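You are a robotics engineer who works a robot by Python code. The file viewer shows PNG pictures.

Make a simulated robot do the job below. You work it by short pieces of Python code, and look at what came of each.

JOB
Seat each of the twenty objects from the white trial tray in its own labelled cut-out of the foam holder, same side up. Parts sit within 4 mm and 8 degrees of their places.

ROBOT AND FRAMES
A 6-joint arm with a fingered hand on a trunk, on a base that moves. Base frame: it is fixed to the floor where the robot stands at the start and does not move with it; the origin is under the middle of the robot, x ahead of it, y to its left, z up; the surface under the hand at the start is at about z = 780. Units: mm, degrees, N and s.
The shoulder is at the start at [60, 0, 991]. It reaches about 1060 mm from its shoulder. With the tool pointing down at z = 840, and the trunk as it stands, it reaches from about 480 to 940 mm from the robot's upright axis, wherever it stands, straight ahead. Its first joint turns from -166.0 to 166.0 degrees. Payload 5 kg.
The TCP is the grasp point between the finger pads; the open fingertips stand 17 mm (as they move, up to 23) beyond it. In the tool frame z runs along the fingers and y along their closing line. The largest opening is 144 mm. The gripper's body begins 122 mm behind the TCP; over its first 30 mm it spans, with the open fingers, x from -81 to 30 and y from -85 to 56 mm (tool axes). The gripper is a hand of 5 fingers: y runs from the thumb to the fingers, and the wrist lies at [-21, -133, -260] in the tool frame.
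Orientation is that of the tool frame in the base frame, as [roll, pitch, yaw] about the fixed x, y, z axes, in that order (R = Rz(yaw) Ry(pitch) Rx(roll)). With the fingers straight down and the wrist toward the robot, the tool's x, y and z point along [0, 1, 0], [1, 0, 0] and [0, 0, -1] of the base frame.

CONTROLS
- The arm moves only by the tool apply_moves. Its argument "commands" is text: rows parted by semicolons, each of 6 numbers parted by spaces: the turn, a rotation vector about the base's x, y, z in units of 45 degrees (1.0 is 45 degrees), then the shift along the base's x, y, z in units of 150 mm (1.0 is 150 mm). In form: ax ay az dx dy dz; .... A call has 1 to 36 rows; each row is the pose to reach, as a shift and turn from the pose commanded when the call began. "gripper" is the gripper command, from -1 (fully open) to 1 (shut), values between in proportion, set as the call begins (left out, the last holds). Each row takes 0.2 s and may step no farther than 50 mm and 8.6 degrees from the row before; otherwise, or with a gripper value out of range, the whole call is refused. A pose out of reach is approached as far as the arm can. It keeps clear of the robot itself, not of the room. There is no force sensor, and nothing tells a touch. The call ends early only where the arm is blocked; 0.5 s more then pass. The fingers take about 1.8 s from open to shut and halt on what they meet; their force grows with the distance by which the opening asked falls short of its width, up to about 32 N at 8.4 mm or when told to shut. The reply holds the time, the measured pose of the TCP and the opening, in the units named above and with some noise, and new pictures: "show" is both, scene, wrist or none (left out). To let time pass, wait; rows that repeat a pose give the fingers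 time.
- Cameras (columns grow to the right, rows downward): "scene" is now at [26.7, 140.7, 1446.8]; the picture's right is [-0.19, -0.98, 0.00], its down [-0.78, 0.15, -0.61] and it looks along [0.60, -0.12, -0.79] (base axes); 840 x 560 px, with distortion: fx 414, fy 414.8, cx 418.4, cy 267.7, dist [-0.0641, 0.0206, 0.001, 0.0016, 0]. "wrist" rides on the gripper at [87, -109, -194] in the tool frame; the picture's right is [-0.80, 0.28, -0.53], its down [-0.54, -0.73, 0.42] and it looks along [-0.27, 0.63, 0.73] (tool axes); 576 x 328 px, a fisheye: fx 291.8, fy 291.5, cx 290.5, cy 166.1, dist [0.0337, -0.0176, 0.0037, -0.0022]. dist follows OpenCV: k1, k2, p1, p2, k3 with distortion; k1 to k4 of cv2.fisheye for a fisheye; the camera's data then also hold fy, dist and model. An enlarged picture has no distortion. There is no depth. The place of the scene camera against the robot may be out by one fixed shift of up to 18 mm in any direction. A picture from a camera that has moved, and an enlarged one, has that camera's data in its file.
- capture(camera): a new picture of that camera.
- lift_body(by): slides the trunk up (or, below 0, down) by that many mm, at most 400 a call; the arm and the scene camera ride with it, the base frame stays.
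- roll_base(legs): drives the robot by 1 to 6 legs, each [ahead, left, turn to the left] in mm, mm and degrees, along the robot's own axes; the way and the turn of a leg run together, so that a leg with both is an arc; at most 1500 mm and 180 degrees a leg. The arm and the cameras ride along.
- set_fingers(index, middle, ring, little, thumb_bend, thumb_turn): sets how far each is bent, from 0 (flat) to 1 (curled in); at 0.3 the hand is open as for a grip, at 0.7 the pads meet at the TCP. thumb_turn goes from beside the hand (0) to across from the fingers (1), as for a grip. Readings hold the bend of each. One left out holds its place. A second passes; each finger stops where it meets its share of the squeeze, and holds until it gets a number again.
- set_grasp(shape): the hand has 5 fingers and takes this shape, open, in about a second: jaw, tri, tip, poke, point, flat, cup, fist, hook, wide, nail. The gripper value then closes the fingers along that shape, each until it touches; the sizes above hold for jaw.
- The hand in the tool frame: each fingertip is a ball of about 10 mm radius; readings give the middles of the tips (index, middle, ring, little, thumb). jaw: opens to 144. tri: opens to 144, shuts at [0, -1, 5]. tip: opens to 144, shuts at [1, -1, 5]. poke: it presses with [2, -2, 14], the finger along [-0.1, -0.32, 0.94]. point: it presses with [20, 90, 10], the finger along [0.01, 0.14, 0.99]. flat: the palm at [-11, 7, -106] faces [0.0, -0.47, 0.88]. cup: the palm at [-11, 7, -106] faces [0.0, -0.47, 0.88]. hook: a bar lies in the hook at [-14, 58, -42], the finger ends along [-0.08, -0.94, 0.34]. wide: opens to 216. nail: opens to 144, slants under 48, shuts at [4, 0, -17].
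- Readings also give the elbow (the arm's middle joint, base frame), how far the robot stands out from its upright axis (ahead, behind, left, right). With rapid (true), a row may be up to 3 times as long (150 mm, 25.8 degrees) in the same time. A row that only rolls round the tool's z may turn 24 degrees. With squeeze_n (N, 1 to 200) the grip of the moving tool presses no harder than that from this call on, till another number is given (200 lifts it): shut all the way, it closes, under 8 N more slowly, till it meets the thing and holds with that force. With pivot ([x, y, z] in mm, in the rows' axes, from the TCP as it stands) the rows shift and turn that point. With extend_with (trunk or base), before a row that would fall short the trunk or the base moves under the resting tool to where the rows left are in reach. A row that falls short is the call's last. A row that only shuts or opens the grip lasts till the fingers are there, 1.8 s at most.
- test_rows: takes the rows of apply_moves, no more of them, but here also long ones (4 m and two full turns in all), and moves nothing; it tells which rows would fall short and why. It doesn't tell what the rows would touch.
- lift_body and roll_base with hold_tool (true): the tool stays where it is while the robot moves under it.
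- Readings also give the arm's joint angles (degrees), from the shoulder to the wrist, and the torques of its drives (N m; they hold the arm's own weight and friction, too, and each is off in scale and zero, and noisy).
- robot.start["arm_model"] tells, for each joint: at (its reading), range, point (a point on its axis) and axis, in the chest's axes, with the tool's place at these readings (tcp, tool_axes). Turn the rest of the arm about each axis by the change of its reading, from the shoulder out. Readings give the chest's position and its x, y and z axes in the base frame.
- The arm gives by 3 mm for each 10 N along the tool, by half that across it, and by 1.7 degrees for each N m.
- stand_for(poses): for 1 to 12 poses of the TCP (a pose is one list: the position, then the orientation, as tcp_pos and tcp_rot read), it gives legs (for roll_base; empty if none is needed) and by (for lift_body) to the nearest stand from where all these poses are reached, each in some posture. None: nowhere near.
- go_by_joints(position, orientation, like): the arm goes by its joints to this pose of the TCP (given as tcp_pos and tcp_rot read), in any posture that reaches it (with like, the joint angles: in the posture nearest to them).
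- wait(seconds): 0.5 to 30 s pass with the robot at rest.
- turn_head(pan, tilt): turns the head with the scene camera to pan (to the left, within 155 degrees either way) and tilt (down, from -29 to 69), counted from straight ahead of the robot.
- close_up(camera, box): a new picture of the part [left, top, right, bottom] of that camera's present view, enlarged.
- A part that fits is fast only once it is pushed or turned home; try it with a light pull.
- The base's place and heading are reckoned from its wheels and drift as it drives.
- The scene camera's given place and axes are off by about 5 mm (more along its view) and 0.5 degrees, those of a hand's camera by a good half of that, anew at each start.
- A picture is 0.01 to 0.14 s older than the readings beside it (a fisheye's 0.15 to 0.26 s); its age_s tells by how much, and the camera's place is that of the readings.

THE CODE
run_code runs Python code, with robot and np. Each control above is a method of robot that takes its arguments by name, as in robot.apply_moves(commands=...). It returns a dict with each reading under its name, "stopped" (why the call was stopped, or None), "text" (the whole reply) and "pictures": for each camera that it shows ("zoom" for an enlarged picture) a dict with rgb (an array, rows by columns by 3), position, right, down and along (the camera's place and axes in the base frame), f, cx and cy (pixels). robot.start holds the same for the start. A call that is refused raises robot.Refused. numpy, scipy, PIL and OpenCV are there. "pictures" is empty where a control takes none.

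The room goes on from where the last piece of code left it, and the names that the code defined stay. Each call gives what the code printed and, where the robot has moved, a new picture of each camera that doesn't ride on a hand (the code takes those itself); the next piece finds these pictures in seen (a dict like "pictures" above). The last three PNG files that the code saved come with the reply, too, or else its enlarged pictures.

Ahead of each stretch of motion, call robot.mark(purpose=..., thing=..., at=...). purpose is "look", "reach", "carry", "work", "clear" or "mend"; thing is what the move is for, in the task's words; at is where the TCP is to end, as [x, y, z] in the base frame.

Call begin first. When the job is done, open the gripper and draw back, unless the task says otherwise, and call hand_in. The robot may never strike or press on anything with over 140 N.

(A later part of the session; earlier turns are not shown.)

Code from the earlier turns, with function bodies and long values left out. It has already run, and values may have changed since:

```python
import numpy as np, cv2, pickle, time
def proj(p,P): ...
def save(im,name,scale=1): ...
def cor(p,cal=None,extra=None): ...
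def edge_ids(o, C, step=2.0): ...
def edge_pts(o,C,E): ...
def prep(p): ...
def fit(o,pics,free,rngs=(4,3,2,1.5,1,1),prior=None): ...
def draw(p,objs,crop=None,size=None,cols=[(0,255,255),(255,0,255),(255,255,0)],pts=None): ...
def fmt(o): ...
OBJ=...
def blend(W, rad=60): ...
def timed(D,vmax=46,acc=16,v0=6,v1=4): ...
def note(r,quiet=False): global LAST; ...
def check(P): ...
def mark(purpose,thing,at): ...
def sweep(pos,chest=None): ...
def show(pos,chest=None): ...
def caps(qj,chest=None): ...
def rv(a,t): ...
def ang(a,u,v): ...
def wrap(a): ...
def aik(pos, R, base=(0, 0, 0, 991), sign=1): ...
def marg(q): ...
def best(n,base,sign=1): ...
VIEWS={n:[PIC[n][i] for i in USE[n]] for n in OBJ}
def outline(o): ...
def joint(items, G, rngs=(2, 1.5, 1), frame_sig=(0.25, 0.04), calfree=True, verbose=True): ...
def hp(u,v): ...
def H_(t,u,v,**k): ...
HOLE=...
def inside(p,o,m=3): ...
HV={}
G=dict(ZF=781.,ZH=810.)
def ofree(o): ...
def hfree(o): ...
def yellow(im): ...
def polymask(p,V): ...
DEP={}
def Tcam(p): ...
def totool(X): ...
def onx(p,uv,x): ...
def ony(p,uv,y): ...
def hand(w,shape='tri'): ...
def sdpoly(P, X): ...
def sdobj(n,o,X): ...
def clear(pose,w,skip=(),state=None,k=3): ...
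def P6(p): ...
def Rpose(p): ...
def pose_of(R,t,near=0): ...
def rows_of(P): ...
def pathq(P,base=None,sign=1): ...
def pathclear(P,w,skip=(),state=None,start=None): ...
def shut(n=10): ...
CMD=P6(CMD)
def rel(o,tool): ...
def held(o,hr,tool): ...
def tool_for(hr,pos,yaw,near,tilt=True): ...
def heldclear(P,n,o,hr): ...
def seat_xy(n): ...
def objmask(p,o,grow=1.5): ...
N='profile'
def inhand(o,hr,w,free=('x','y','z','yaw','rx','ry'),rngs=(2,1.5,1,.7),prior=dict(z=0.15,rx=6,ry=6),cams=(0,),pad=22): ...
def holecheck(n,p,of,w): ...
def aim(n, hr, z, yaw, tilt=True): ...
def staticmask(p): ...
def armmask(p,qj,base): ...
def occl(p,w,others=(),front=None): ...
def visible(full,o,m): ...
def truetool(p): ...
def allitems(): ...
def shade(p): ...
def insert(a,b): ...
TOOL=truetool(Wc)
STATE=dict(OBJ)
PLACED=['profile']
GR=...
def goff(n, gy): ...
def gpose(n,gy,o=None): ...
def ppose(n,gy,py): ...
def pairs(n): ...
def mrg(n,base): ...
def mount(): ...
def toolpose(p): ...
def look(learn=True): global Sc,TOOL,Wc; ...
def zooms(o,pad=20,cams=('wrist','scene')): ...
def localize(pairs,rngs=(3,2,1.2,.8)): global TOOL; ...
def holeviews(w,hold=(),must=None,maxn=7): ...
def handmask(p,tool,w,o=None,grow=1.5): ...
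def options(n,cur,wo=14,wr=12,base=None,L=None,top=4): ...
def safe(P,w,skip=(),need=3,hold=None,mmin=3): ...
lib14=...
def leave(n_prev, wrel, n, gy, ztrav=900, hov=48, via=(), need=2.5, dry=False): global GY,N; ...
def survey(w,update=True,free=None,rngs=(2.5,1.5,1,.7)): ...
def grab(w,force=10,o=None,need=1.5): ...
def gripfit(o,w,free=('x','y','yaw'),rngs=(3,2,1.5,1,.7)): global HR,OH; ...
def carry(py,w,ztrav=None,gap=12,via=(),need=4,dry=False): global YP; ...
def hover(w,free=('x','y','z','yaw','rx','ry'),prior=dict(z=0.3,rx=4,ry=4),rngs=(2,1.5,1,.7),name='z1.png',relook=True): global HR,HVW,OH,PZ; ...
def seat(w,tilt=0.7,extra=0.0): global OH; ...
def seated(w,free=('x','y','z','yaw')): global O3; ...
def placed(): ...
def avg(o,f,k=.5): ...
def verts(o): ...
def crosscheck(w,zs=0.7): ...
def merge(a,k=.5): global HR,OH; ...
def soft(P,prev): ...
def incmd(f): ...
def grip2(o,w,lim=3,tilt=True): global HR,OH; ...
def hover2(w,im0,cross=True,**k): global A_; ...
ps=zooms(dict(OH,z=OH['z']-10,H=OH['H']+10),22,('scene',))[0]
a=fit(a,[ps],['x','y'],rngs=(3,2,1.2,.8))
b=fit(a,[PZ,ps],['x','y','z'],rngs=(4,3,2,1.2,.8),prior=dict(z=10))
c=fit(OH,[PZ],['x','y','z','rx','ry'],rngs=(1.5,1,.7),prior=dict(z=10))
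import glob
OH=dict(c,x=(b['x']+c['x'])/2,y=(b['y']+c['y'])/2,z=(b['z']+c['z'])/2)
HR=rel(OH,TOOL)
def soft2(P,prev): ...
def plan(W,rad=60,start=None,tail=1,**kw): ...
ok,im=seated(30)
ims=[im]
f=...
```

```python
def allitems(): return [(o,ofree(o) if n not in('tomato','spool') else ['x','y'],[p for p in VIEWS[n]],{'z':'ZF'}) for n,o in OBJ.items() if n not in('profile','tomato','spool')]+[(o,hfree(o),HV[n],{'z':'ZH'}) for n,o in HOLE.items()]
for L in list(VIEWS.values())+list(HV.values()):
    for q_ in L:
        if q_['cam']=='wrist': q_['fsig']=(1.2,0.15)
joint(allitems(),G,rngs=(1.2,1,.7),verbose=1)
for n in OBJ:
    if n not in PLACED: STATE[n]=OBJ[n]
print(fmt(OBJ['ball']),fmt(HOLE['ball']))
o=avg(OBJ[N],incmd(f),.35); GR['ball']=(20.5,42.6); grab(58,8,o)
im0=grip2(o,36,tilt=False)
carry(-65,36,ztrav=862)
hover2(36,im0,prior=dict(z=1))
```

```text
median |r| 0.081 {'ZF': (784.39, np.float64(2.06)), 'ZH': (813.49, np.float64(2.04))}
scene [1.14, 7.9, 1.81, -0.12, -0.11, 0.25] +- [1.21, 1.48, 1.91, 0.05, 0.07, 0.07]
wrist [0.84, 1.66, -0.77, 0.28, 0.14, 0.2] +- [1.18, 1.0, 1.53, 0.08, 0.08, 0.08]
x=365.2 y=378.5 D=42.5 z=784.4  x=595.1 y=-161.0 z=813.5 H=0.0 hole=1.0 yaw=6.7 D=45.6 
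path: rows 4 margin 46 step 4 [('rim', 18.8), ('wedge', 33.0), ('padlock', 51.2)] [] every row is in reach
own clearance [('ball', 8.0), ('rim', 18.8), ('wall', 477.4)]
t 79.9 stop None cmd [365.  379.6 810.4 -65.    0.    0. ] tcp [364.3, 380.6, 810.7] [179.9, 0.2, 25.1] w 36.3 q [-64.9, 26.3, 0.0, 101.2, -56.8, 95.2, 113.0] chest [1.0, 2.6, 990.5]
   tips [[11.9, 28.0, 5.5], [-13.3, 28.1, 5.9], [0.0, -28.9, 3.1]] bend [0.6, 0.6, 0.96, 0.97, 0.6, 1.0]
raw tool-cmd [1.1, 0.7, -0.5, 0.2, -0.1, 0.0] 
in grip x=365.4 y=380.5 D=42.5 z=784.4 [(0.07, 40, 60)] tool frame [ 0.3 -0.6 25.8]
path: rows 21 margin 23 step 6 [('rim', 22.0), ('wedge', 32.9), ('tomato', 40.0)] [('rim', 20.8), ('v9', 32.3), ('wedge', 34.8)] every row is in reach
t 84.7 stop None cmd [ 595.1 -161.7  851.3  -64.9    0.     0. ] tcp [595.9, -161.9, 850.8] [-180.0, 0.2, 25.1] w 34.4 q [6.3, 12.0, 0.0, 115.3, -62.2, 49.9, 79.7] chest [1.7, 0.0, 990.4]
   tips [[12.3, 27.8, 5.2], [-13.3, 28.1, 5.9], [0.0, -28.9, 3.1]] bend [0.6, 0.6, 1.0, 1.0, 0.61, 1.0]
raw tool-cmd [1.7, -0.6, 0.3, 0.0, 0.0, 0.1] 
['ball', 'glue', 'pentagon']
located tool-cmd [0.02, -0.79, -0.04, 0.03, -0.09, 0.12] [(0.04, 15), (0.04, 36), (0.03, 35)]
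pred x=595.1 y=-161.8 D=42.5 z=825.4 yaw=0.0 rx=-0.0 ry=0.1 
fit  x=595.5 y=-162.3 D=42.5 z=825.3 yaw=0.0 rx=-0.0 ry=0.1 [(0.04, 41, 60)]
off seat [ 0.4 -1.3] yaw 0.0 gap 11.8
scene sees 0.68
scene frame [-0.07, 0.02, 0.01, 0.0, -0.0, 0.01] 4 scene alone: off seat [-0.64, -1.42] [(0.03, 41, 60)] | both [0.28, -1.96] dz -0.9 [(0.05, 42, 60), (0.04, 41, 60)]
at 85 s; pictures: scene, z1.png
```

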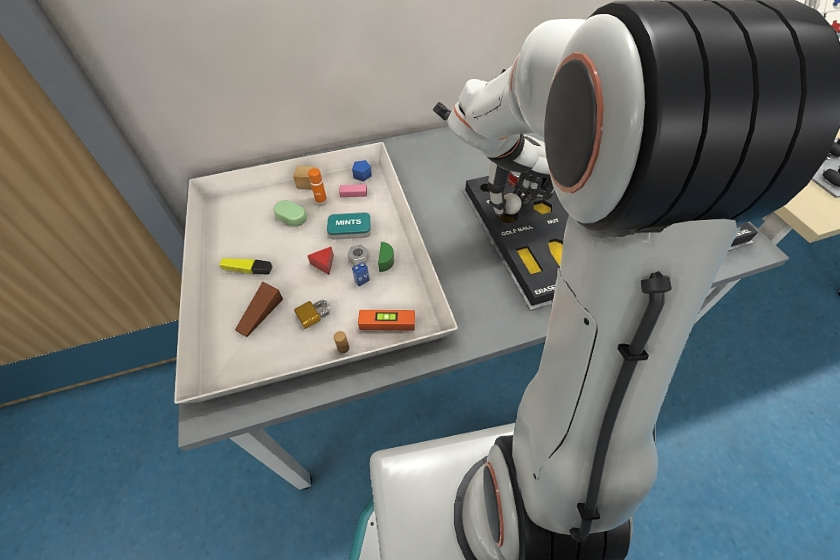

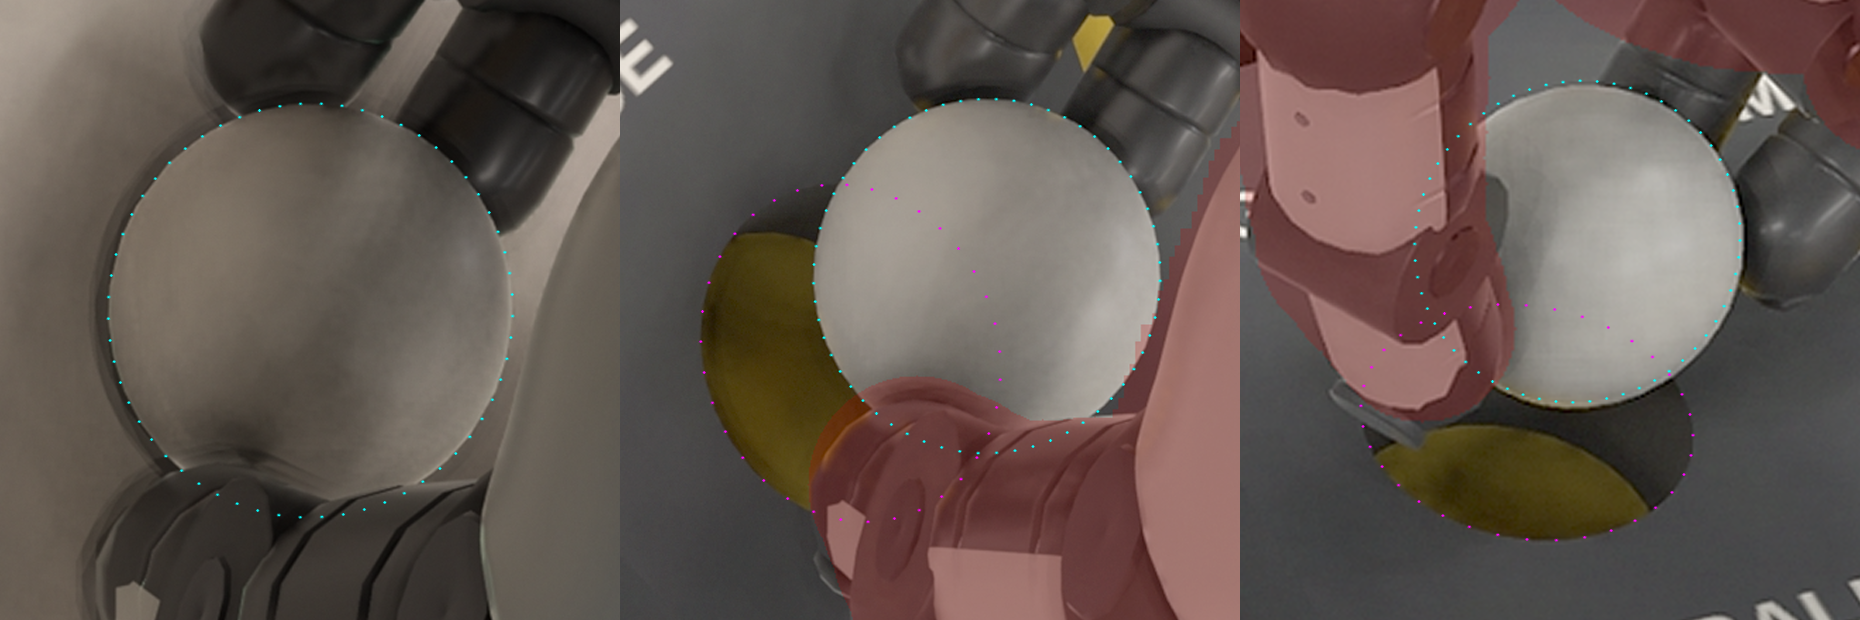

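```python
exec(lib14[lib14.index('def seat('):lib14.index('def seated')].replace("; run(P)","; run(soft(P,CMD))").replace("11.3-zc","12.3-zc"))
def hover2(w,im0,cross=True,**k):
    global A_,B_
    im=hover(w,**k); ims=[im0,im]; A_=B_=None
    if cross:
        m=occl(Sc,w,front=OH); v=visible(Sc,OH,m); print('scene sees %.2f'%v)
        if v>.3: A_,B_,ps=crosscheck(w,1.5); ims.append(draw(shade(ps),[B_,HOLE[N]],1.35,620))
    save(np.hstack(ims),'z1.png')
def use(b):
    global OH,HR
    OH=b; HR=rel(OH,TOOL)
a_,b_,ps=crosscheck(36,1.5); use(b_)
for n,p in HVW.items(): HV[n].append(p)
seat(36); ok,im=seated(36); ims=[im]; save(im,'z1.png')
if ok:
    placed(); leave('ball',52,'cork',-90,ztrav=890); f,p=survey(52); ims.append(draw(p,f,1.5,620))
save(np.hstack(ims),'z1.png')
```

```text
scene frame [-0.07, 0.02, 0.0, 0.0, -0.0, 0.01] 4 scene alone: off seat [-0.64, -1.43] [(0.03, 41, 60)] | both [0.28, -1.96] dz -0.9 [(0.05, 42, 60), (0.03, 41, 60)]
shift [-0.3  1.7 -6.9  0.  -0.  -0. ] to fall 14.9 [('tomato', 33.1), ('profile', 91.7), ('rim', 136.1)]
t 86.2 stop None cmd [ 594.8 -159.9  831.3  -64.9   -0.    -0. ] tcp [594.5, -160.3, 832.1] [-180.0, 0.2, 25.1] w 34.4 q [6.0, 13.5, 0.0, 116.3, -63.8, 48.1, 83.3] chest [1.7, 0.0, 990.4]
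   tips [[11.7, 28.2, 5.2], [-13.3, 27.3, 5.8], [0.9, -28.4, 3.6]] bend [0.6, 0.6, 1.0, 1.0, 0.61, 1.0]
raw tool-cmd [0.1, 1.3, 1.0, 0.1, -0.0, -0.0] 
located tool-cmd [-0.89, 0.79, 1.35, -0.02, -0.03, 0.12] [(None, 0), (0.02, 36), (0.02, 39), (0.05, 61)]
pred x=594.2 y=-159.6 D=42.5 z=805.8 yaw=-0.0 rx=0.0 ry=0.1 nobot=1.0 noside=1.0 
fit  x=594.6 y=-159.3 D=42.5 z=805.8 yaw=-0.0 rx=0.0 ry=0.1 nobot=1.0 noside=1.0 [(0.06, 43, 60)]
below foam top 7.7 of 24.0 off seat [-0.5  1.7]
path: rows 14 margin 23 step 6 [('ball', 10.2), ('rim', 32.8), ('tomato', 33.0)] [] every row is in reach
t 91.7 stop None cmd [368.2 210.6 871.9 -90.    0.    0. ] tcp [368.7, 210.5, 870.9] [-180.0, 0.1, 0.2] w 52.5 q [-50.0, 8.1, 0.0, 116.9, -55.0, 103.0, 115.9] chest [0.1, 1.3, 989.8]
   tips [[13.5, 36.7, 5.8], [-12.1, 36.0, 5.9], [0.3, -37.7, 3.3]] bend [0.55, 0.55, 0.95, 0.96, 0.55, 1.0]
raw tool-cmd [0.9, -0.0, 1.6, 0.1, -0.0, 0.0] 
map  x=368.2 y=208.5 D=20.4 H=43.1 z=784.4 
seen x=369.4 y=208.4 D=20.4 H=43.1 z=784.4 [(0.08, 88, 91)]
at 92 s; pictures: scene, z1.png
```

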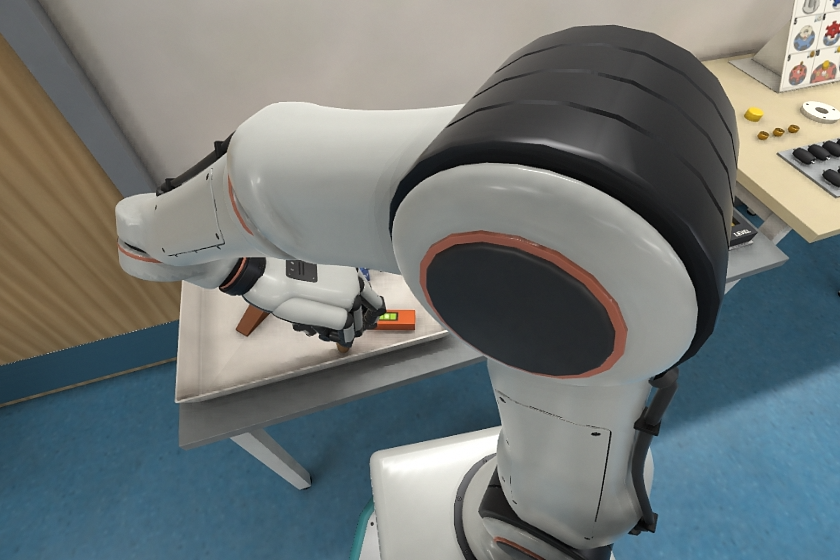

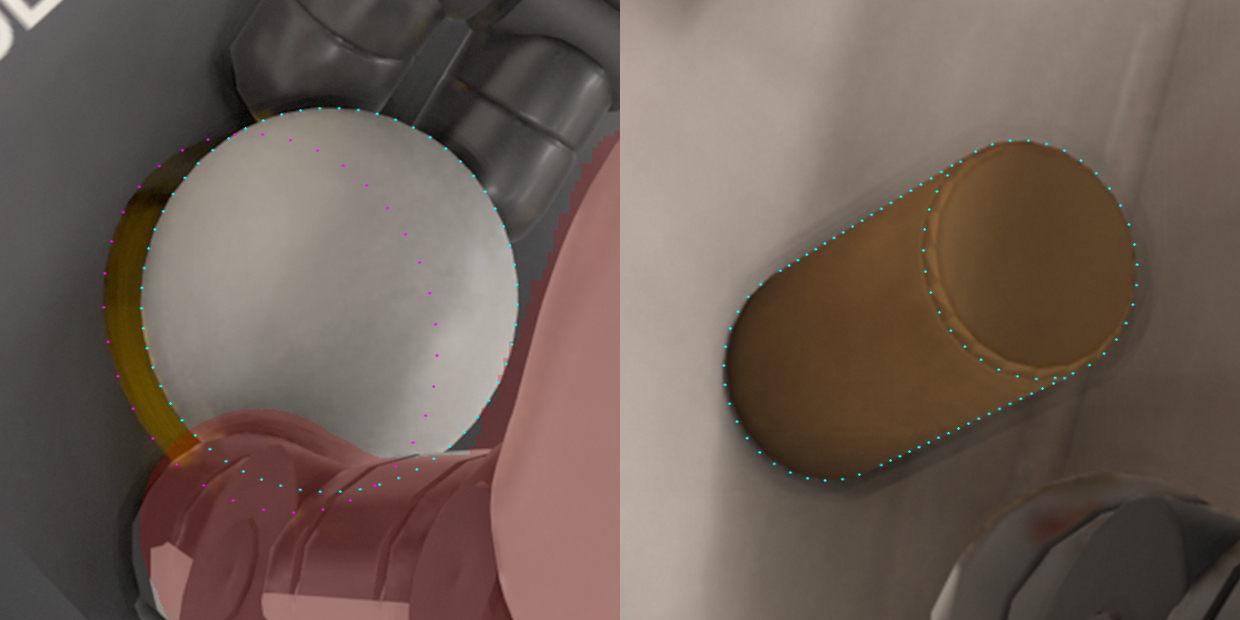

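```python
src=lib14[lib14.index('def seat('):lib14.index('def seated')].replace("; run(P)","; run(soft(P,CMD))").replace("11.3-zc","12.3-zc").replace("return t-(TOOL-CMD)*[.7,.7,.7,.7,.5,.5]","return t-OFF-(TOOL-CMD-OFF)*[.5,.4,.5,.7,.5,.5]")
OFF=np.array([0.1,0.75,0,0,0,0]); exec(src); SEATSRC=src
options('cork',-90,L=[(-90,b) for b in(-45,-30,-15,0,7,15)])
o=avg(OBJ[N],incmd(f),.4); grab(36,8,o)
im0=grip2(o,15,lim=4)
carry(-10,15,ztrav=866)
hover2(15,im0,prior=dict(z=1,rx=4,ry=4))
```

```text
cork (-90, -30, 27, 21, ('rim', 9.7), ('spool', 14.1))
   cork (-90, -15, 27, 29, ('rim', 9.7), ('spool', 18.6))
   cork (-90, 0, 27, 29, ('rim', 9.7), ('spool', 23.3))
   cork (-90, 7, 27, 22, ('rim', 9.7), ('spool', 27.1))
path: rows 4 margin 28 step 4 [('rim', 9.9), ('level', 10.6), ('padlock', 51.4)] [] every row is in reach
own clearance [('cork', 8.0), ('rim', 9.9), ('wall', 441.2)]
t 94.4 stop None cmd [368.5 210.6 823.9 -90.    0.    0. ] tcp [368.7, 209.9, 823.9] [-180.0, 0.0, 0.2] w 13.1 q [-50.1, 12.4, 0.0, 119.3, -51.7, 94.9, 122.2] chest [0.1, 1.3, 989.7]
   tips [[12.3, 14.0, 5.7], [-11.6, 15.1, 6.2], [0.3, -18.8, 4.0]] bend [0.67, 0.67, 0.95, 0.96, 0.65, 1.0]
raw tool-cmd [-0.9, 0.4, 0.8, 0.1, -0.2, -0.0] 
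in grip x=368.6 y=213.3 D=20.4 H=43.1 z=784.4 [(0.18, 52, 91)] tool frame [ 0.4 -2.6 39.8]
x=368.7 y=212.1 D=20.4 H=43.1 z=784.4 rx=-2.1 ry=-0.3 [(0.06, 57, 92)]
path: rows 25 margin 15 step 20 [('rim', 12.2), ('level', 16.2), ('spool', 30.7)] [('dbat', 15.8), ('rim', 18.5), ('profile', 28.2)] every row is in reach
t 100.5 stop None cmd [ 724.2 -453.1  865.3   -9.9    0.     0. ] tcp [724.3, -453.5, 866.4] [-179.9, -0.2, 79.8] w 10.4 q [40.5, 47.8, 0.0, 57.8, 12.2, 51.8, -57.6] chest [2.5, -1.1, 990.6]
   tips [[12.8, 13.4, 6.2], [-12.2, 13.3, 4.3], [-0.4, -18.9, 4.2]] bend [0.68, 0.69, 1.0, 1.0, 0.66, 1.0]
raw tool-cmd [-0.8, -0.6, 0.7, -0.3, 0.2, 0.0] 
['cork', 'cube']
located tool-cmd [-0.31, 0.42, 1.02, -0.27, 0.15, -0.0] [(0.03, 19), (0.03, 76)]
pred x=722.6 y=-451.9 D=20.4 H=43.1 z=826.5 rx=0.1 ry=-2.0 yaw=79.7 
fit  x=723.1 y=-452.7 D=20.4 H=43.1 z=826.4 rx=-1.4 ry=0.0 yaw=79.7 [(0.05, 56, 91)]
off seat [ 0.2 -0.3] yaw -0.3 gap 12.9
scene sees 0.58
scene frame [-0.13, 0.22, -0.04, -0.01, 0.01, 0.0] 3 scene alone: off seat [0.12, -0.24] [(0.14, 56, 92)] | both [0.3, -0.38] dz -0.1 [(0.06, 55, 91), (0.14, 56, 92)]
at 101 s; pictures: scene, z1.png
```

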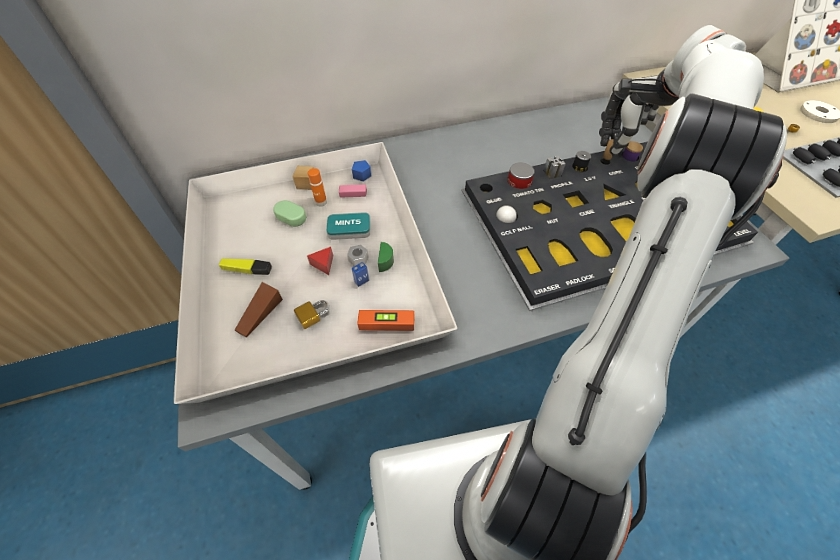

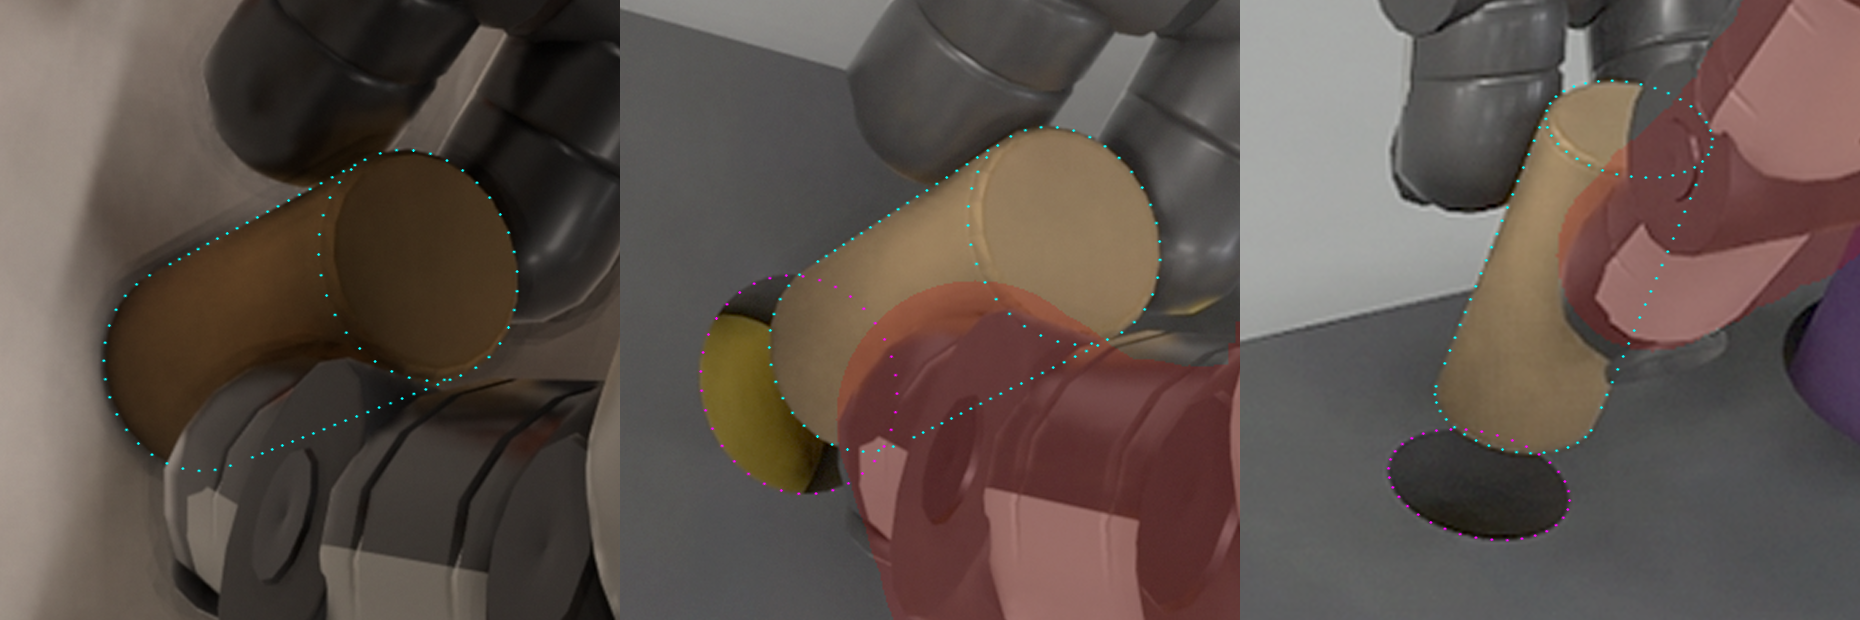

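```python
def depth(n,p):
    T=verts(HOLE[n])[0]; m=polymask(p,T)&~p['mask']; im=p['rgb'].astype(int); Y=(im[...,0]>1.6*im[...,2]+4)&(im[...,1]>1.4*im[...,2]+3)&m
    ds=np.arange(3,35,.25); return ds[np.argmin([((polymask(p,T-[0,0,d])&m)^Y).sum() for d in ds])]
d=depth('cork',HVW['cork']); print(d); DEP['cork']=float(np.clip(d,17,21))
use(B_)
for n,p in HVW.items(): HV[n].append(p)
seat(13); ok,im=seated(13); ims=[im]; save(im,'z1.png')
if ok:
    placed(); gy,py=options('glue',CMD[3]); leave('cork',32,'glue',gy,ztrav=905); f,p=survey(32); ims.append(draw(p,f,1.3,620))
save(np.hstack(ims),'z1.png')
```

```text
16.5
shift [-0.5 -0.5 -8.3 -0.1  1.1 -0. ] to fall 0.4 [('spool', 22.0), ('dbat', 40.3), ('profile', 109.1)]
t 102.4 stop None cmd [ 723.7 -453.6  836.4  -10.     1.1   -0. ] tcp [724.0, -453.6, 838.1] [-179.8, -1.1, 79.8] w 12.0 q [40.8, 49.7, 0.0, 58.6, 14.8, 49.8, -59.1] chest [2.4, -1.1, 990.7]
   tips [[12.8, 12.3, 5.1], [-12.2, 13.3, 4.3], [-0.4, -18.9, 4.2]] bend [0.68, 0.69, 1.0, 1.0, 0.65, 1.0]
raw tool-cmd [0.4, -0.1, 0.8, -0.1, -0.0, 0.0] 
located tool-cmd [0.4, 0.87, -0.24, -0.09, 0.0, -0.0] [(0.03, 76)]
pred x=723.4 y=-452.2 D=20.4 H=43.1 z=796.1 rx=-0.5 ry=0.0 yaw=79.8 nobot=1.0 noside=1.0 
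fit  x=723.3 y=-452.6 D=20.4 H=43.1 z=796.1 rx=-0.5 ry=0.0 yaw=79.8 nobot=1.0 noside=1.0 [(0.05, 24, 36)]
below foam top 17.3 of 17.0 off seat [ 0.4 -0.2]
   glue (-15.0, -60.0, 30, 38, ('cube', 24.4), ('tomato', 16.7))
   glue (-30.0, -60.0, 44, 38, ('cube', 28.4), ('tomato', 16.7))
   glue (-45.0, -60.0, 48, 38, ('cube', 34.1), ('tomato', 16.7))
   glue (-60.0, -60.0, 37, 38, ('soap', 38.9), ('tomato', 16.7))
path: rows 20 margin 18 step 10 [('cork', 4.4), ('glue', 20.8), ('spool', 26.3)] [] every row is in reach
t 108.8 stop None cmd [741.6 228.5 906.8 -15.    0.    0. ] tcp [741.5, 228.0, 906.0] [-180.0, -0.1, 75.2] w 31.6 q [-23.7, 28.2, 0.0, 83.7, -46.3, 49.6, 45.3] chest [1.2, 1.3, 990.6]
   tips [[12.2, 26.1, 6.0], [-12.0, 26.0, 5.2], [0.3, -26.8, 4.1]] bend [0.61, 0.61, 0.95, 0.96, 0.61, 1.0]
raw tool-cmd [1.0, 0.4, -0.2, 0.2, 0.2, 0.0] 
map  x=743.4 y=228.0 D=26.1 H=88.4 z=784.4 
seen x=744.4 y=226.3 D=26.1 H=88.4 z=784.4 [(0.2, 104, 137)]
at 109 s; pictures: scene, z1.png
```

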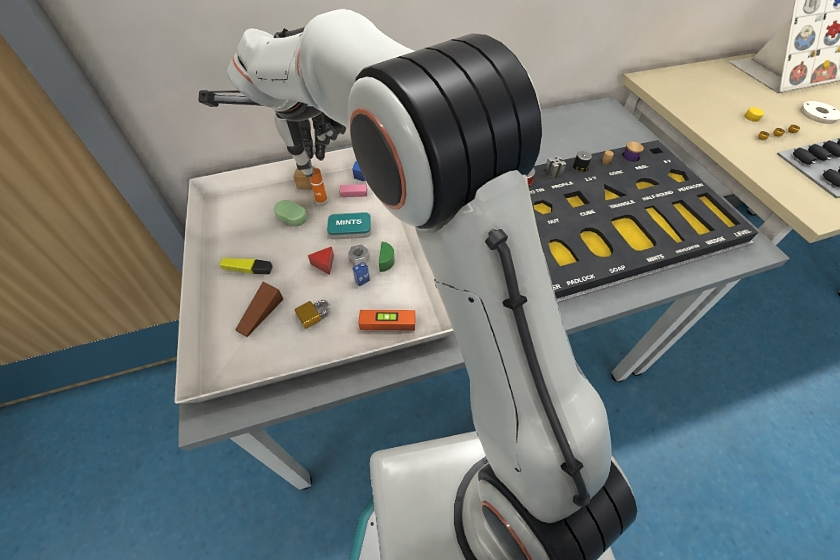

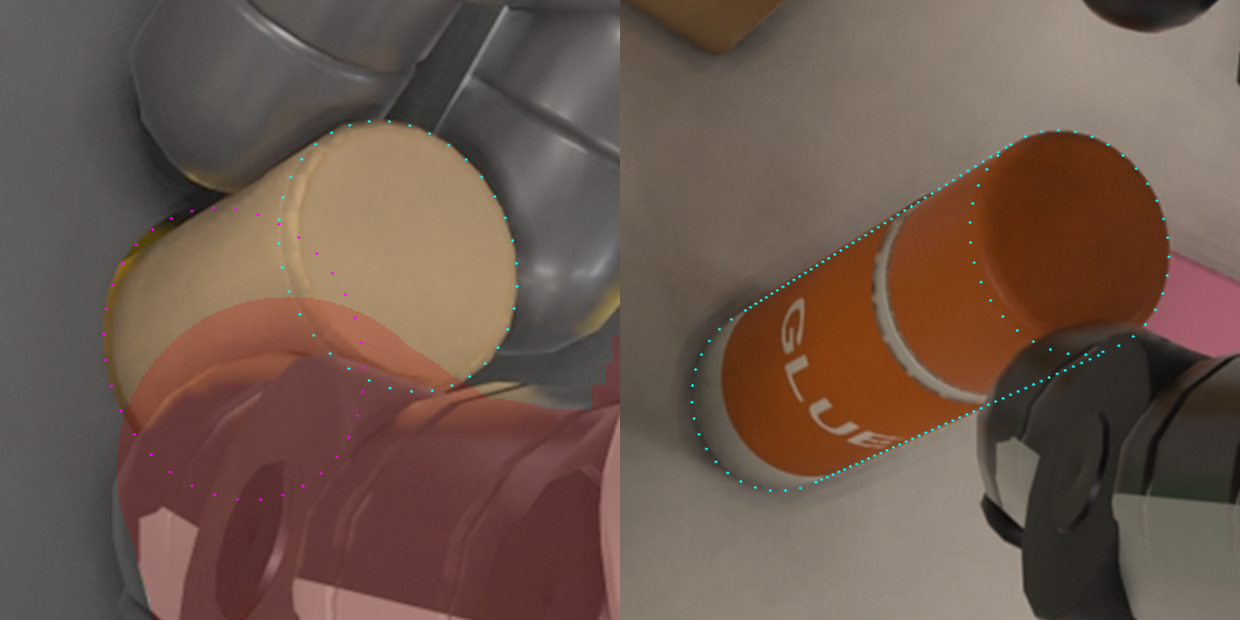

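```python
GR['glue']=(50,26)
options('glue',-15,L=[(-15,b) for b in(-60,-45,-30,0,15,25,35)],top=7)
o=avg(OBJ[N],incmd(f),.45); grab(43,9,o)
im0=grip2(o,20,lim=4)
carry(25,20,ztrav=852)
hover2(20,im0,prior=dict(z=1,rx=4,ry=4))
```

```text
glue (-15, 15, 28, 23, ('cube', 13.8), ('ball', 36.1))
   glue (-15, 25, 28, 32, ('cube', 13.8), ('ball', 37.3))
   glue (-15, 35, 28, 41, ('cube', 13.8), ('tomato', 35.5))
   glue (-15, -30, 28, 11, ('cube', 13.8), ('tomato', 17.2))
   glue (-15, 0, 28, 11, ('cube', 13.8), ('tomato', 34.1))
   glue (-15, -45, 28, 23, ('cube', 13.8), ('tomato', 8.3))
   glue (-15, -60, 28, 37, ('cube', 13.8), ('tomato', 3.4))
path: rows 5 margin 29 step 3 [('cube', 13.6), ('soap', 30.2), ('eraser', 31.1)] [] every row is in reach
own clearance [('glue', 8.7), ('rim', 57.6), ('wall', 119.6)]
t 111.9 stop None cmd [741.9 227.6 839.9 -15.    0.    0. ] tcp [741.7, 229.0, 840.3] [-180.0, -0.1, 75.2] w 16.3 q [-23.7, 32.0, 0.0, 87.5, -49.8, 42.4, 54.4] chest [1.3, 1.4, 990.5]
   tips [[13.1, 15.1, 6.1], [-11.7, 18.3, 5.0], [-0.8, -22.2, 3.9]] bend [0.66, 0.66, 0.98, 0.99, 0.64, 1.0]
raw tool-cmd [-0.6, 2.2, 1.3, 0.3, 0.1, 0.1] 
in grip x=740.9 y=227.1 D=26.1 H=88.4 z=784.4 [(0.1, 74, 137)] tool frame [-1.6 -0.3 56. ]
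x=740.9 y=226.9 D=26.1 H=88.4 z=784.4 rx=-0.4 ry=-0.2 [(0.1, 80, 137)]
path: rows 16 margin 16 step 22 [('cube', 20.0), ('eraser', 35.6), ('soap', 38.1)] [('rim', 22.5), ('eraser', 28.9), ('soap', 36.2)] every row is in reach
t 116.0 stop None cmd [ 685.4 -140.5  881.5   25.2    0.     0. ] tcp [685.9, -140.2, 880.8] [-179.8, -0.1, 114.8] w 15.6 q [22.8, 23.5, 0.0, 94.5, 27.5, 50.1, -86.5] chest [0.9, 0.1, 990.1]
   tips [[13.1, 15.1, 6.1], [-13.2, 18.3, 5.3], [0.0, -21.5, 3.8]] bend [0.67, 0.66, 1.0, 1.0, 0.64, 1.0]
raw tool-cmd [0.4, 0.3, -0.7, -0.4, 0.1, 0.1] 
['glue']
located tool-cmd [-0.03, -0.5, -0.38, -0.32, 0.02, 0.11] [(0.02, 19)]
pred x=685.7 y=-142.7 D=26.1 H=88.4 z=825.1 rx=-0.2 ry=-0.4 yaw=39.7 
fit  x=686.1 y=-143.0 D=26.1 H=88.4 z=823.5 rx=-0.1 ry=0.2 yaw=39.7 [(0.14, 86, 137)]
off seat [ 0.2 -0.7] yaw -0.3 gap 10.0
scene sees 1.00
scene frame [-0.01, 0.03, 0.13, -0.01, -0.01, 0.01] 2 scene alone: off seat [0.29, 0.18] [(0.16, 106, 138)] | both [2.83, -0.95] dz -2.2 [(0.25, 59, 137), (0.16, 109, 138)]
at 116 s; pictures: scene, z1.png
```

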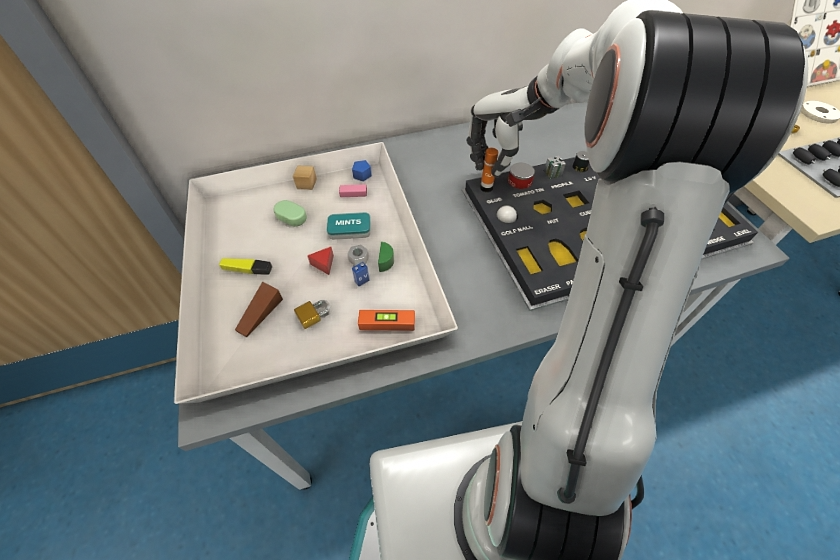

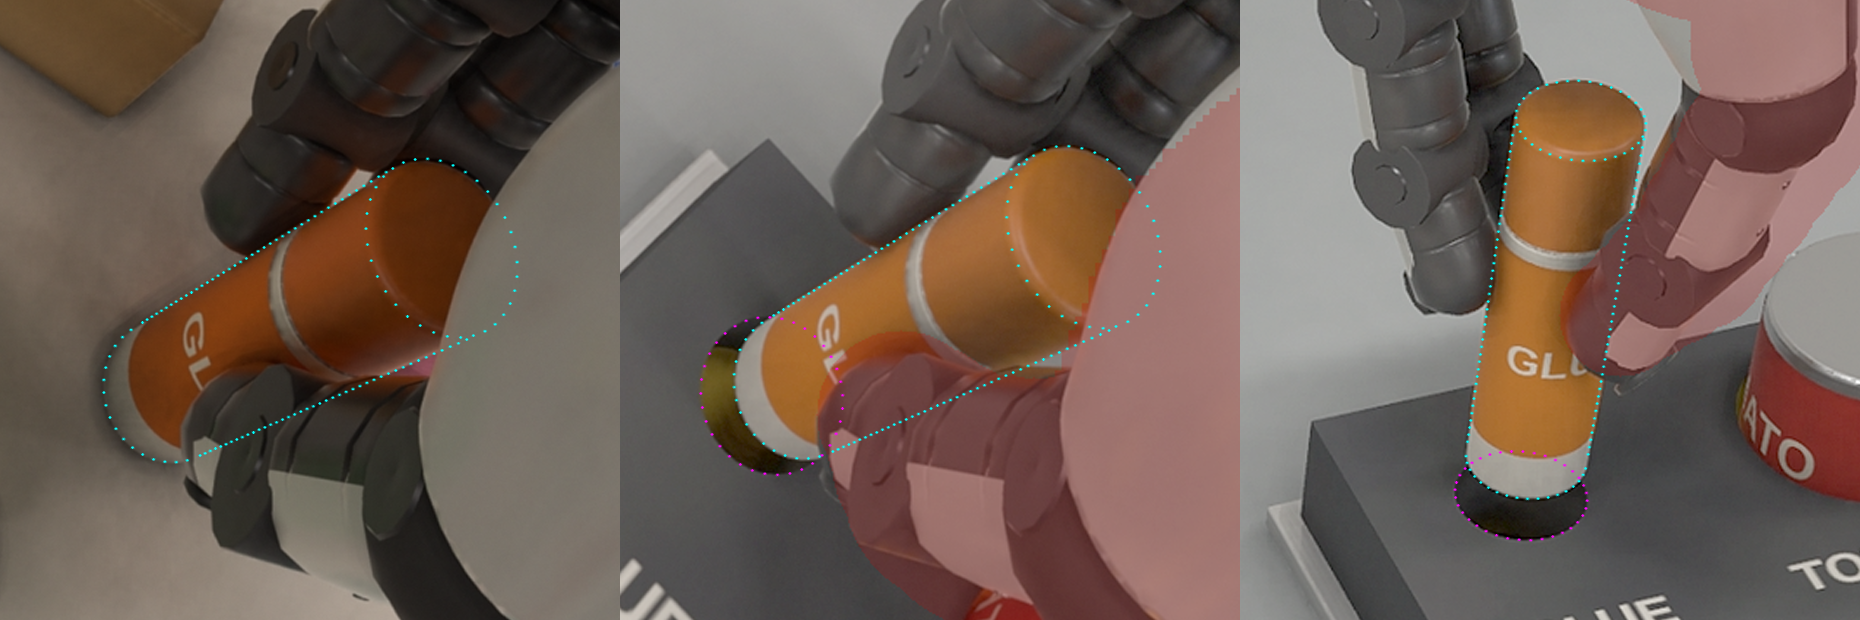

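```python
merge(A_)
seat(18); ok,im=seated(18); ims=[im]; save(im,'z1.png')
if ok:
    placed(); gy,py=options('triangle',CMD[3]); leave('glue',40,'triangle',gy,ztrav=925); f,p=survey(40); ims.append(draw(p,f,1.5,620))
save(np.hstack(ims),'z1.png')
```

```text
shift [-0.4 -0.6 -6.2 -0.1  0.1 -0.1] to fall 0.4 [('tomato', 42.5), ('ball', 43.1), ('profile', 112.2)]
t 117.8 stop None cmd [ 684.9 -141.1  847.5   25.1    0.1   -0.1] tcp [685.1, -140.9, 848.0] [-179.8, -0.1, 114.8] w 16.7 q [23.0, 25.6, 0.0, 96.5, 31.6, 46.6, -89.7] chest [1.0, 0.0, 990.2]
   tips [[13.1, 15.1, 6.1], [-12.8, 17.4, 4.8], [1.1, -22.0, 4.5]] bend [0.67, 0.66, 1.0, 1.0, 0.64, 1.0]
raw tool-cmd [0.2, -0.8, 0.2, -0.3, -0.2, 0.3] 
pred x=685.8 y=-143.0 D=26.1 H=88.4 z=789.9 rx=-0.2 ry=0.2 yaw=39.7 nobot=1.0 noside=1.0 
fit  x=684.8 y=-143.9 D=26.1 H=88.4 z=789.9 rx=-0.2 ry=0.2 yaw=39.7 nobot=1.0 noside=1.0 [(0.12, 21, 36)]
below foam top 23.6 of 24.25 off seat [-1.1 -1.6]
   triangle (-163.6, -113.1, 21, 49, ('v9', 15.4), ('dbat', 49.2))
   triangle (-163.6, 6.9, 21, 39, ('v9', 15.4), ('dbat', 13.7))
   triangle (-43.6, 6.9, 36, 39, ('nut', 8.5), ('dbat', 13.7))
   triangle (-43.6, -113.1, 36, 49, ('nut', 8.5), ('dbat', 49.2))
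path: rows 29 margin 10 step 24 [('glue', 6.9), ('triangle', 33.0), ('v9', 35.8)] [] every row is in reach
t 126.0 stop None cmd [ 558.6  230.5  860.4 -163.6    0.     0. ] tcp [558.8, 231.7, 861.5] [179.9, 0.2, -73.6] w 38.4 q [-24.9, 45.6, 0.0, 62.2, -48.2, 139.8, 134.6] chest [1.1, 1.6, 990.2]
   tips [[12.1, 30.3, 6.2], [-12.0, 30.1, 5.4], [-0.8, -30.9, 4.7]] bend [0.58, 0.59, 0.95, 0.96, 0.6, 1.0]
raw tool-cmd [-2.0, 2.1, 0.4, -0.0, 0.3, 0.2] 
map  n=3.0 x=560.1 y=230.9 R=29.4 H=28.4 yaw=76.4 z=784.4 
seen n=3.0 x=561.9 y=231.2 R=29.4 H=28.4 yaw=76.1 z=784.4 [(0.14, 120, 151)]
at 126 s; pictures: scene, z1.png
```

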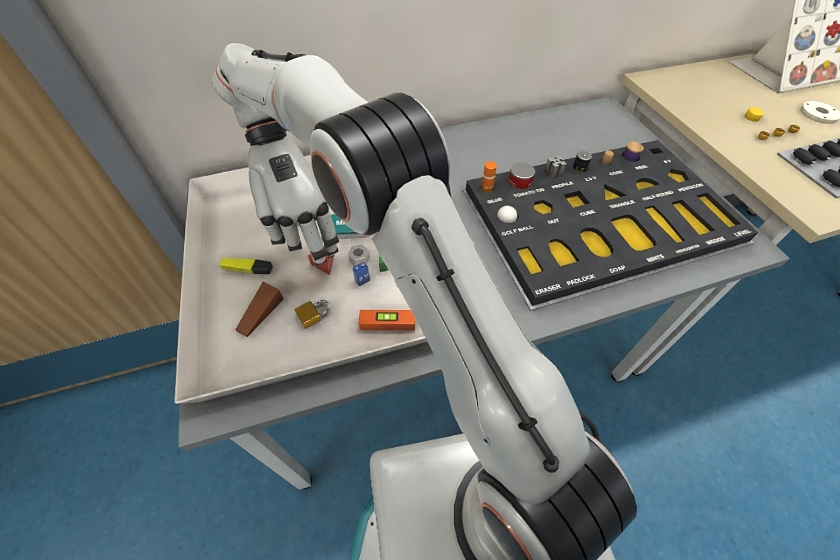

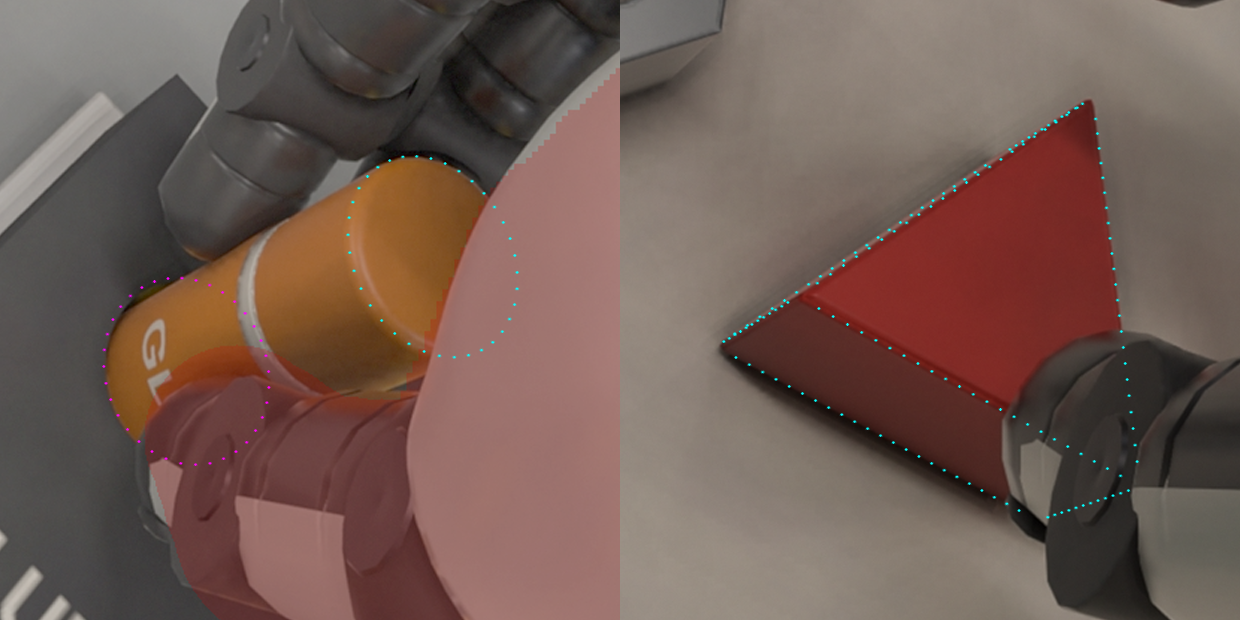

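```python
o=avg(OBJ[N],incmd(f),.45); grab(58,8,o)
im0=grip2(o,32,lim=4)
carry(-113.1,32,ztrav=856,dry=True)
```

```text
path: rows 4 margin 24 step 4 [('v9', 15.2), ('padlock', 19.0), ('mints', 27.5)] [] every row is in reach
own clearance [('triangle', 6.2), ('rim', 146.4), ('wall', 191.0)]
t 128.6 stop None cmd [ 559.8  230.2  812.4 -163.6    0.     0. ] tcp [559.5, 229.0, 811.8] [-179.9, -0.1, -73.6] w 24.2 q [-24.7, 48.2, 0.0, 64.7, -42.2, 130.4, 140.7] chest [1.1, 1.6, 990.3]
   tips [[12.5, 16.9, 5.9], [-13.0, 25.6, 6.3], [0.2, -28.9, 4.9]] bend [0.65, 0.61, 0.95, 0.96, 0.62, 1.0]
raw tool-cmd [-0.8, -0.6, 0.8, -0.1, -0.1, -0.0] 
in grip n=3.0 x=562.3 y=232.8 R=29.4 H=28.4 yaw=77.4 z=784.4 [(0.08, 92, 151)] tool frame [-1.9 -3.5 28.3]
n=3.0 x=562.4 y=233.3 R=29.4 H=28.4 yaw=77.1 z=784.4 rx=1.1 ry=-1.2 [(0.13, 82, 151)]
path: rows 22 margin 21 step 7 [('v9', 19.0), ('nut', 27.3), ('padlock', 28.2)] [('ball', 24.0), ('rim', 25.9), ('v9', 32.6)] every row is in reach
at 129 s; pictures: scene, z1.png
```

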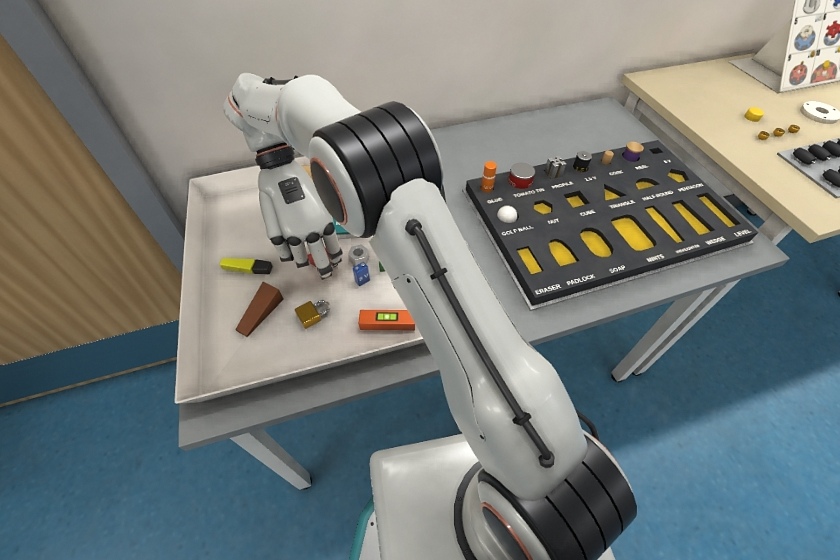

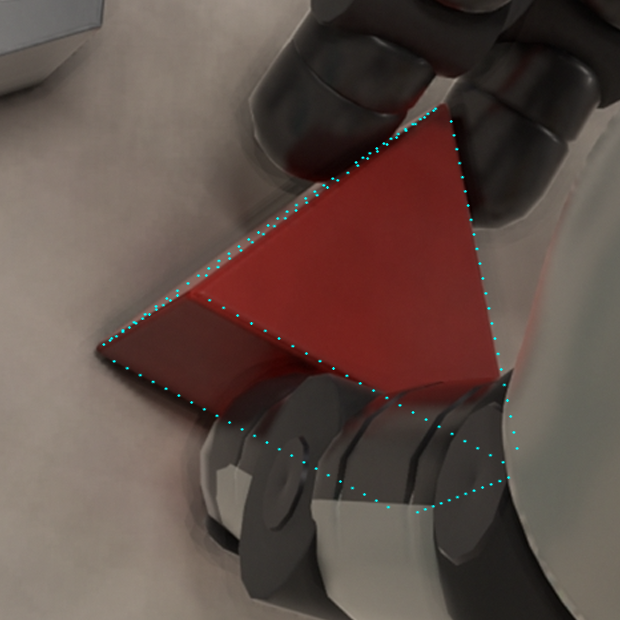

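```python
OH=dict(OH,rx=0.5,ry=-0.5,y=233.0); HR=rel(OH,TOOL)
carry(-113.1,34,ztrav=856)
hover2(36,im0,prior=dict(z=1,rx=3,ry=3))
```

```text
path: rows 22 margin 21 step 7 [('v9', 18.8), ('nut', 27.6), ('padlock', 27.7)] [('ball', 24.0), ('rim', 26.3), ('v9', 32.9)] every row is in reach
t 133.9 stop None cmd [ 618.3 -419.1  853.8 -113.9    0.     0. ] tcp [618.8, -419.7, 853.2] [179.8, 0.0, -24.2] w 22.1 q [25.9, 41.6, 0.0, 70.1, -64.2, 85.3, 77.5] chest [2.0, -0.9, 991.0]
   tips [[12.6, 11.2, 6.2], [-13.0, 25.6, 6.3], [-0.9, -28.2, 5.1]] bend [0.68, 0.62, 1.0, 1.0, 0.62, 1.0]
raw tool-cmd [-0.1, -0.2, -0.9, -0.3, -0.1, 0.2] 
['triangle', 'half', 'pentagon', 'v9', 'level']
located tool-cmd [-0.72, -1.45, -0.32, -0.31, -0.04, 0.22] [(0.02, 36), (0.04, 65), (0.05, 65), (0.03, 38), (0.03, 113)]
pred n=3.0 x=617.1 y=-416.4 R=29.4 H=28.4 yaw=126.6 z=825.2 rx=0.7 ry=0.3 
fit  n=3.0 x=616.0 y=-419.0 R=29.4 H=28.4 yaw=126.0 z=825.1 rx=-7.7 ry=1.5 [(0.21, 62, 151)]
off seat [-1.9 -4.1] yaw -0.9 gap 11.6
scene sees 0.00
at 134 s; pictures: scene, z1.png
```

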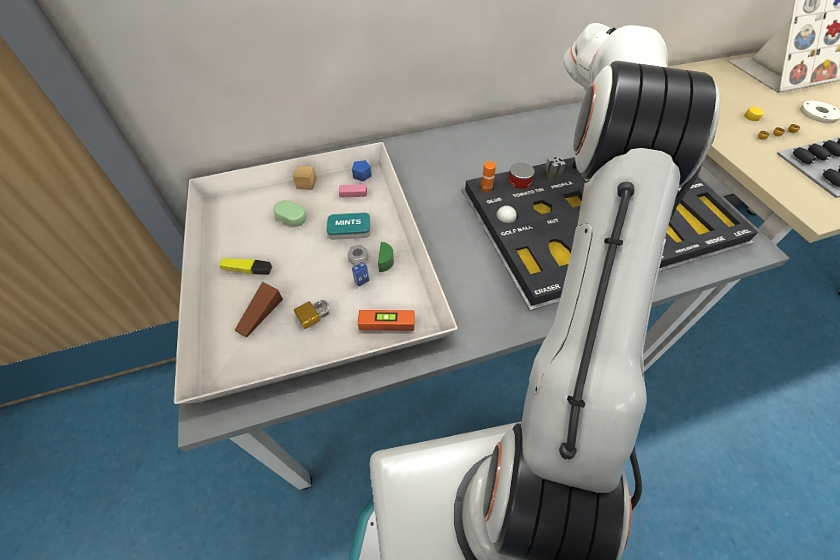

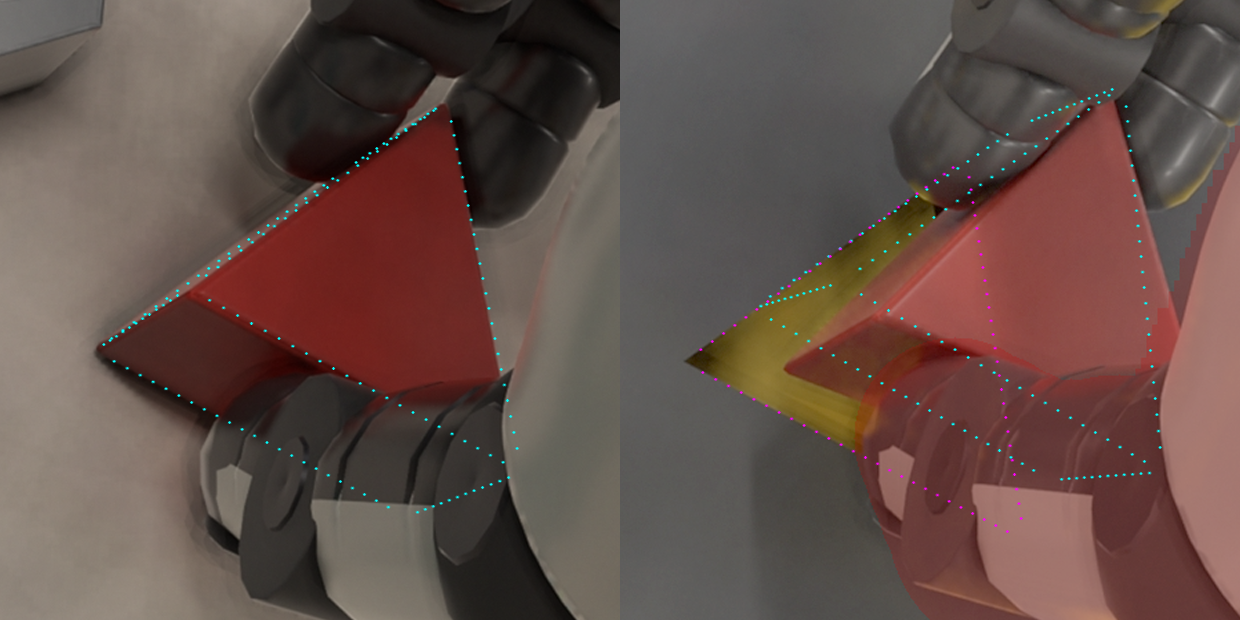

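```python
def gscore(o,p):
    q=cor(p); X,T=edge_pts(o,q['position'],edge_ids(o,q['position'])); uv=proj(q,X); t=proj(q,X+.2*T)-uv; t/=np.linalg.norm(t,axis=1)[:,None]+1e-9; n=np.c_[-t[:,1],t[:,0]]
    if '_b' not in p: p['_b']=cv2.GaussianBlur(prep(p),(0,0),2.0)
    def S(u): u=u.astype(np.float32); return cv2.remap(p['_b'],u[None,:,0],u[None,:,1],cv2.INTER_LINEAR,borderMode=cv2.BORDER_REPLICATE)[0]
    g=np.linalg.norm(S(uv+3*n)-S(uv-3*n),axis=1)
    if 'mask' in p:
        h,w=p['mask'].shape; ui=np.clip(uv.astype(int),0,[w-1,h-1]); g=g*~p['mask'][ui[:,1],ui[:,0]]
    return np.minimum(g,30).sum()
def multi(o,p,free,dxy=5,dyaw=16,prior=None,n=5,sxy=1.25,syaw=2.):
    C=[]
    for dy in (np.arange(-dyaw,dyaw+.1,syaw) if dyaw else [0]):
        for a in np.arange(-dxy,dxy+.1,sxy):
            for b in np.arange(-dxy,dxy+.1,sxy):
                oo=dict(o,x=o['x']+a,y=o['y']+b,yaw=o.get('yaw',0)+dy); C.append((gscore(oo,p),len(C),oo))
    C.sort(reverse=True); F=[fit(c[2],[p],free,rngs=(1.5,1,.7,.7),prior=prior) for c in C[:n]]
    F.sort(key=lambda f:-gscore(f,p)); return F[0]
op=dict(OH,x=617.1,y=-416.4,yaw=126.6,z=825.2,rx=.5,ry=.3)
f=multi(op,PZ,['x','y','z','yaw','rx','ry'],prior=dict(z=1,rx=4,ry=4)); print(fmt(f),seat_xy(N))
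save(draw(shade(PZ),[f,HOLE[N]],1.35,700),'z1.png')
```

```text
n=3.0 x=613.6 y=-413.9 R=29.4 H=28.4 yaw=132.0 z=825.2 rx=1.1 ry=-1.8 [(0.15, 87, 151)] [ 617.9 -414.9]
at 134 s; pictures: z1.png
```

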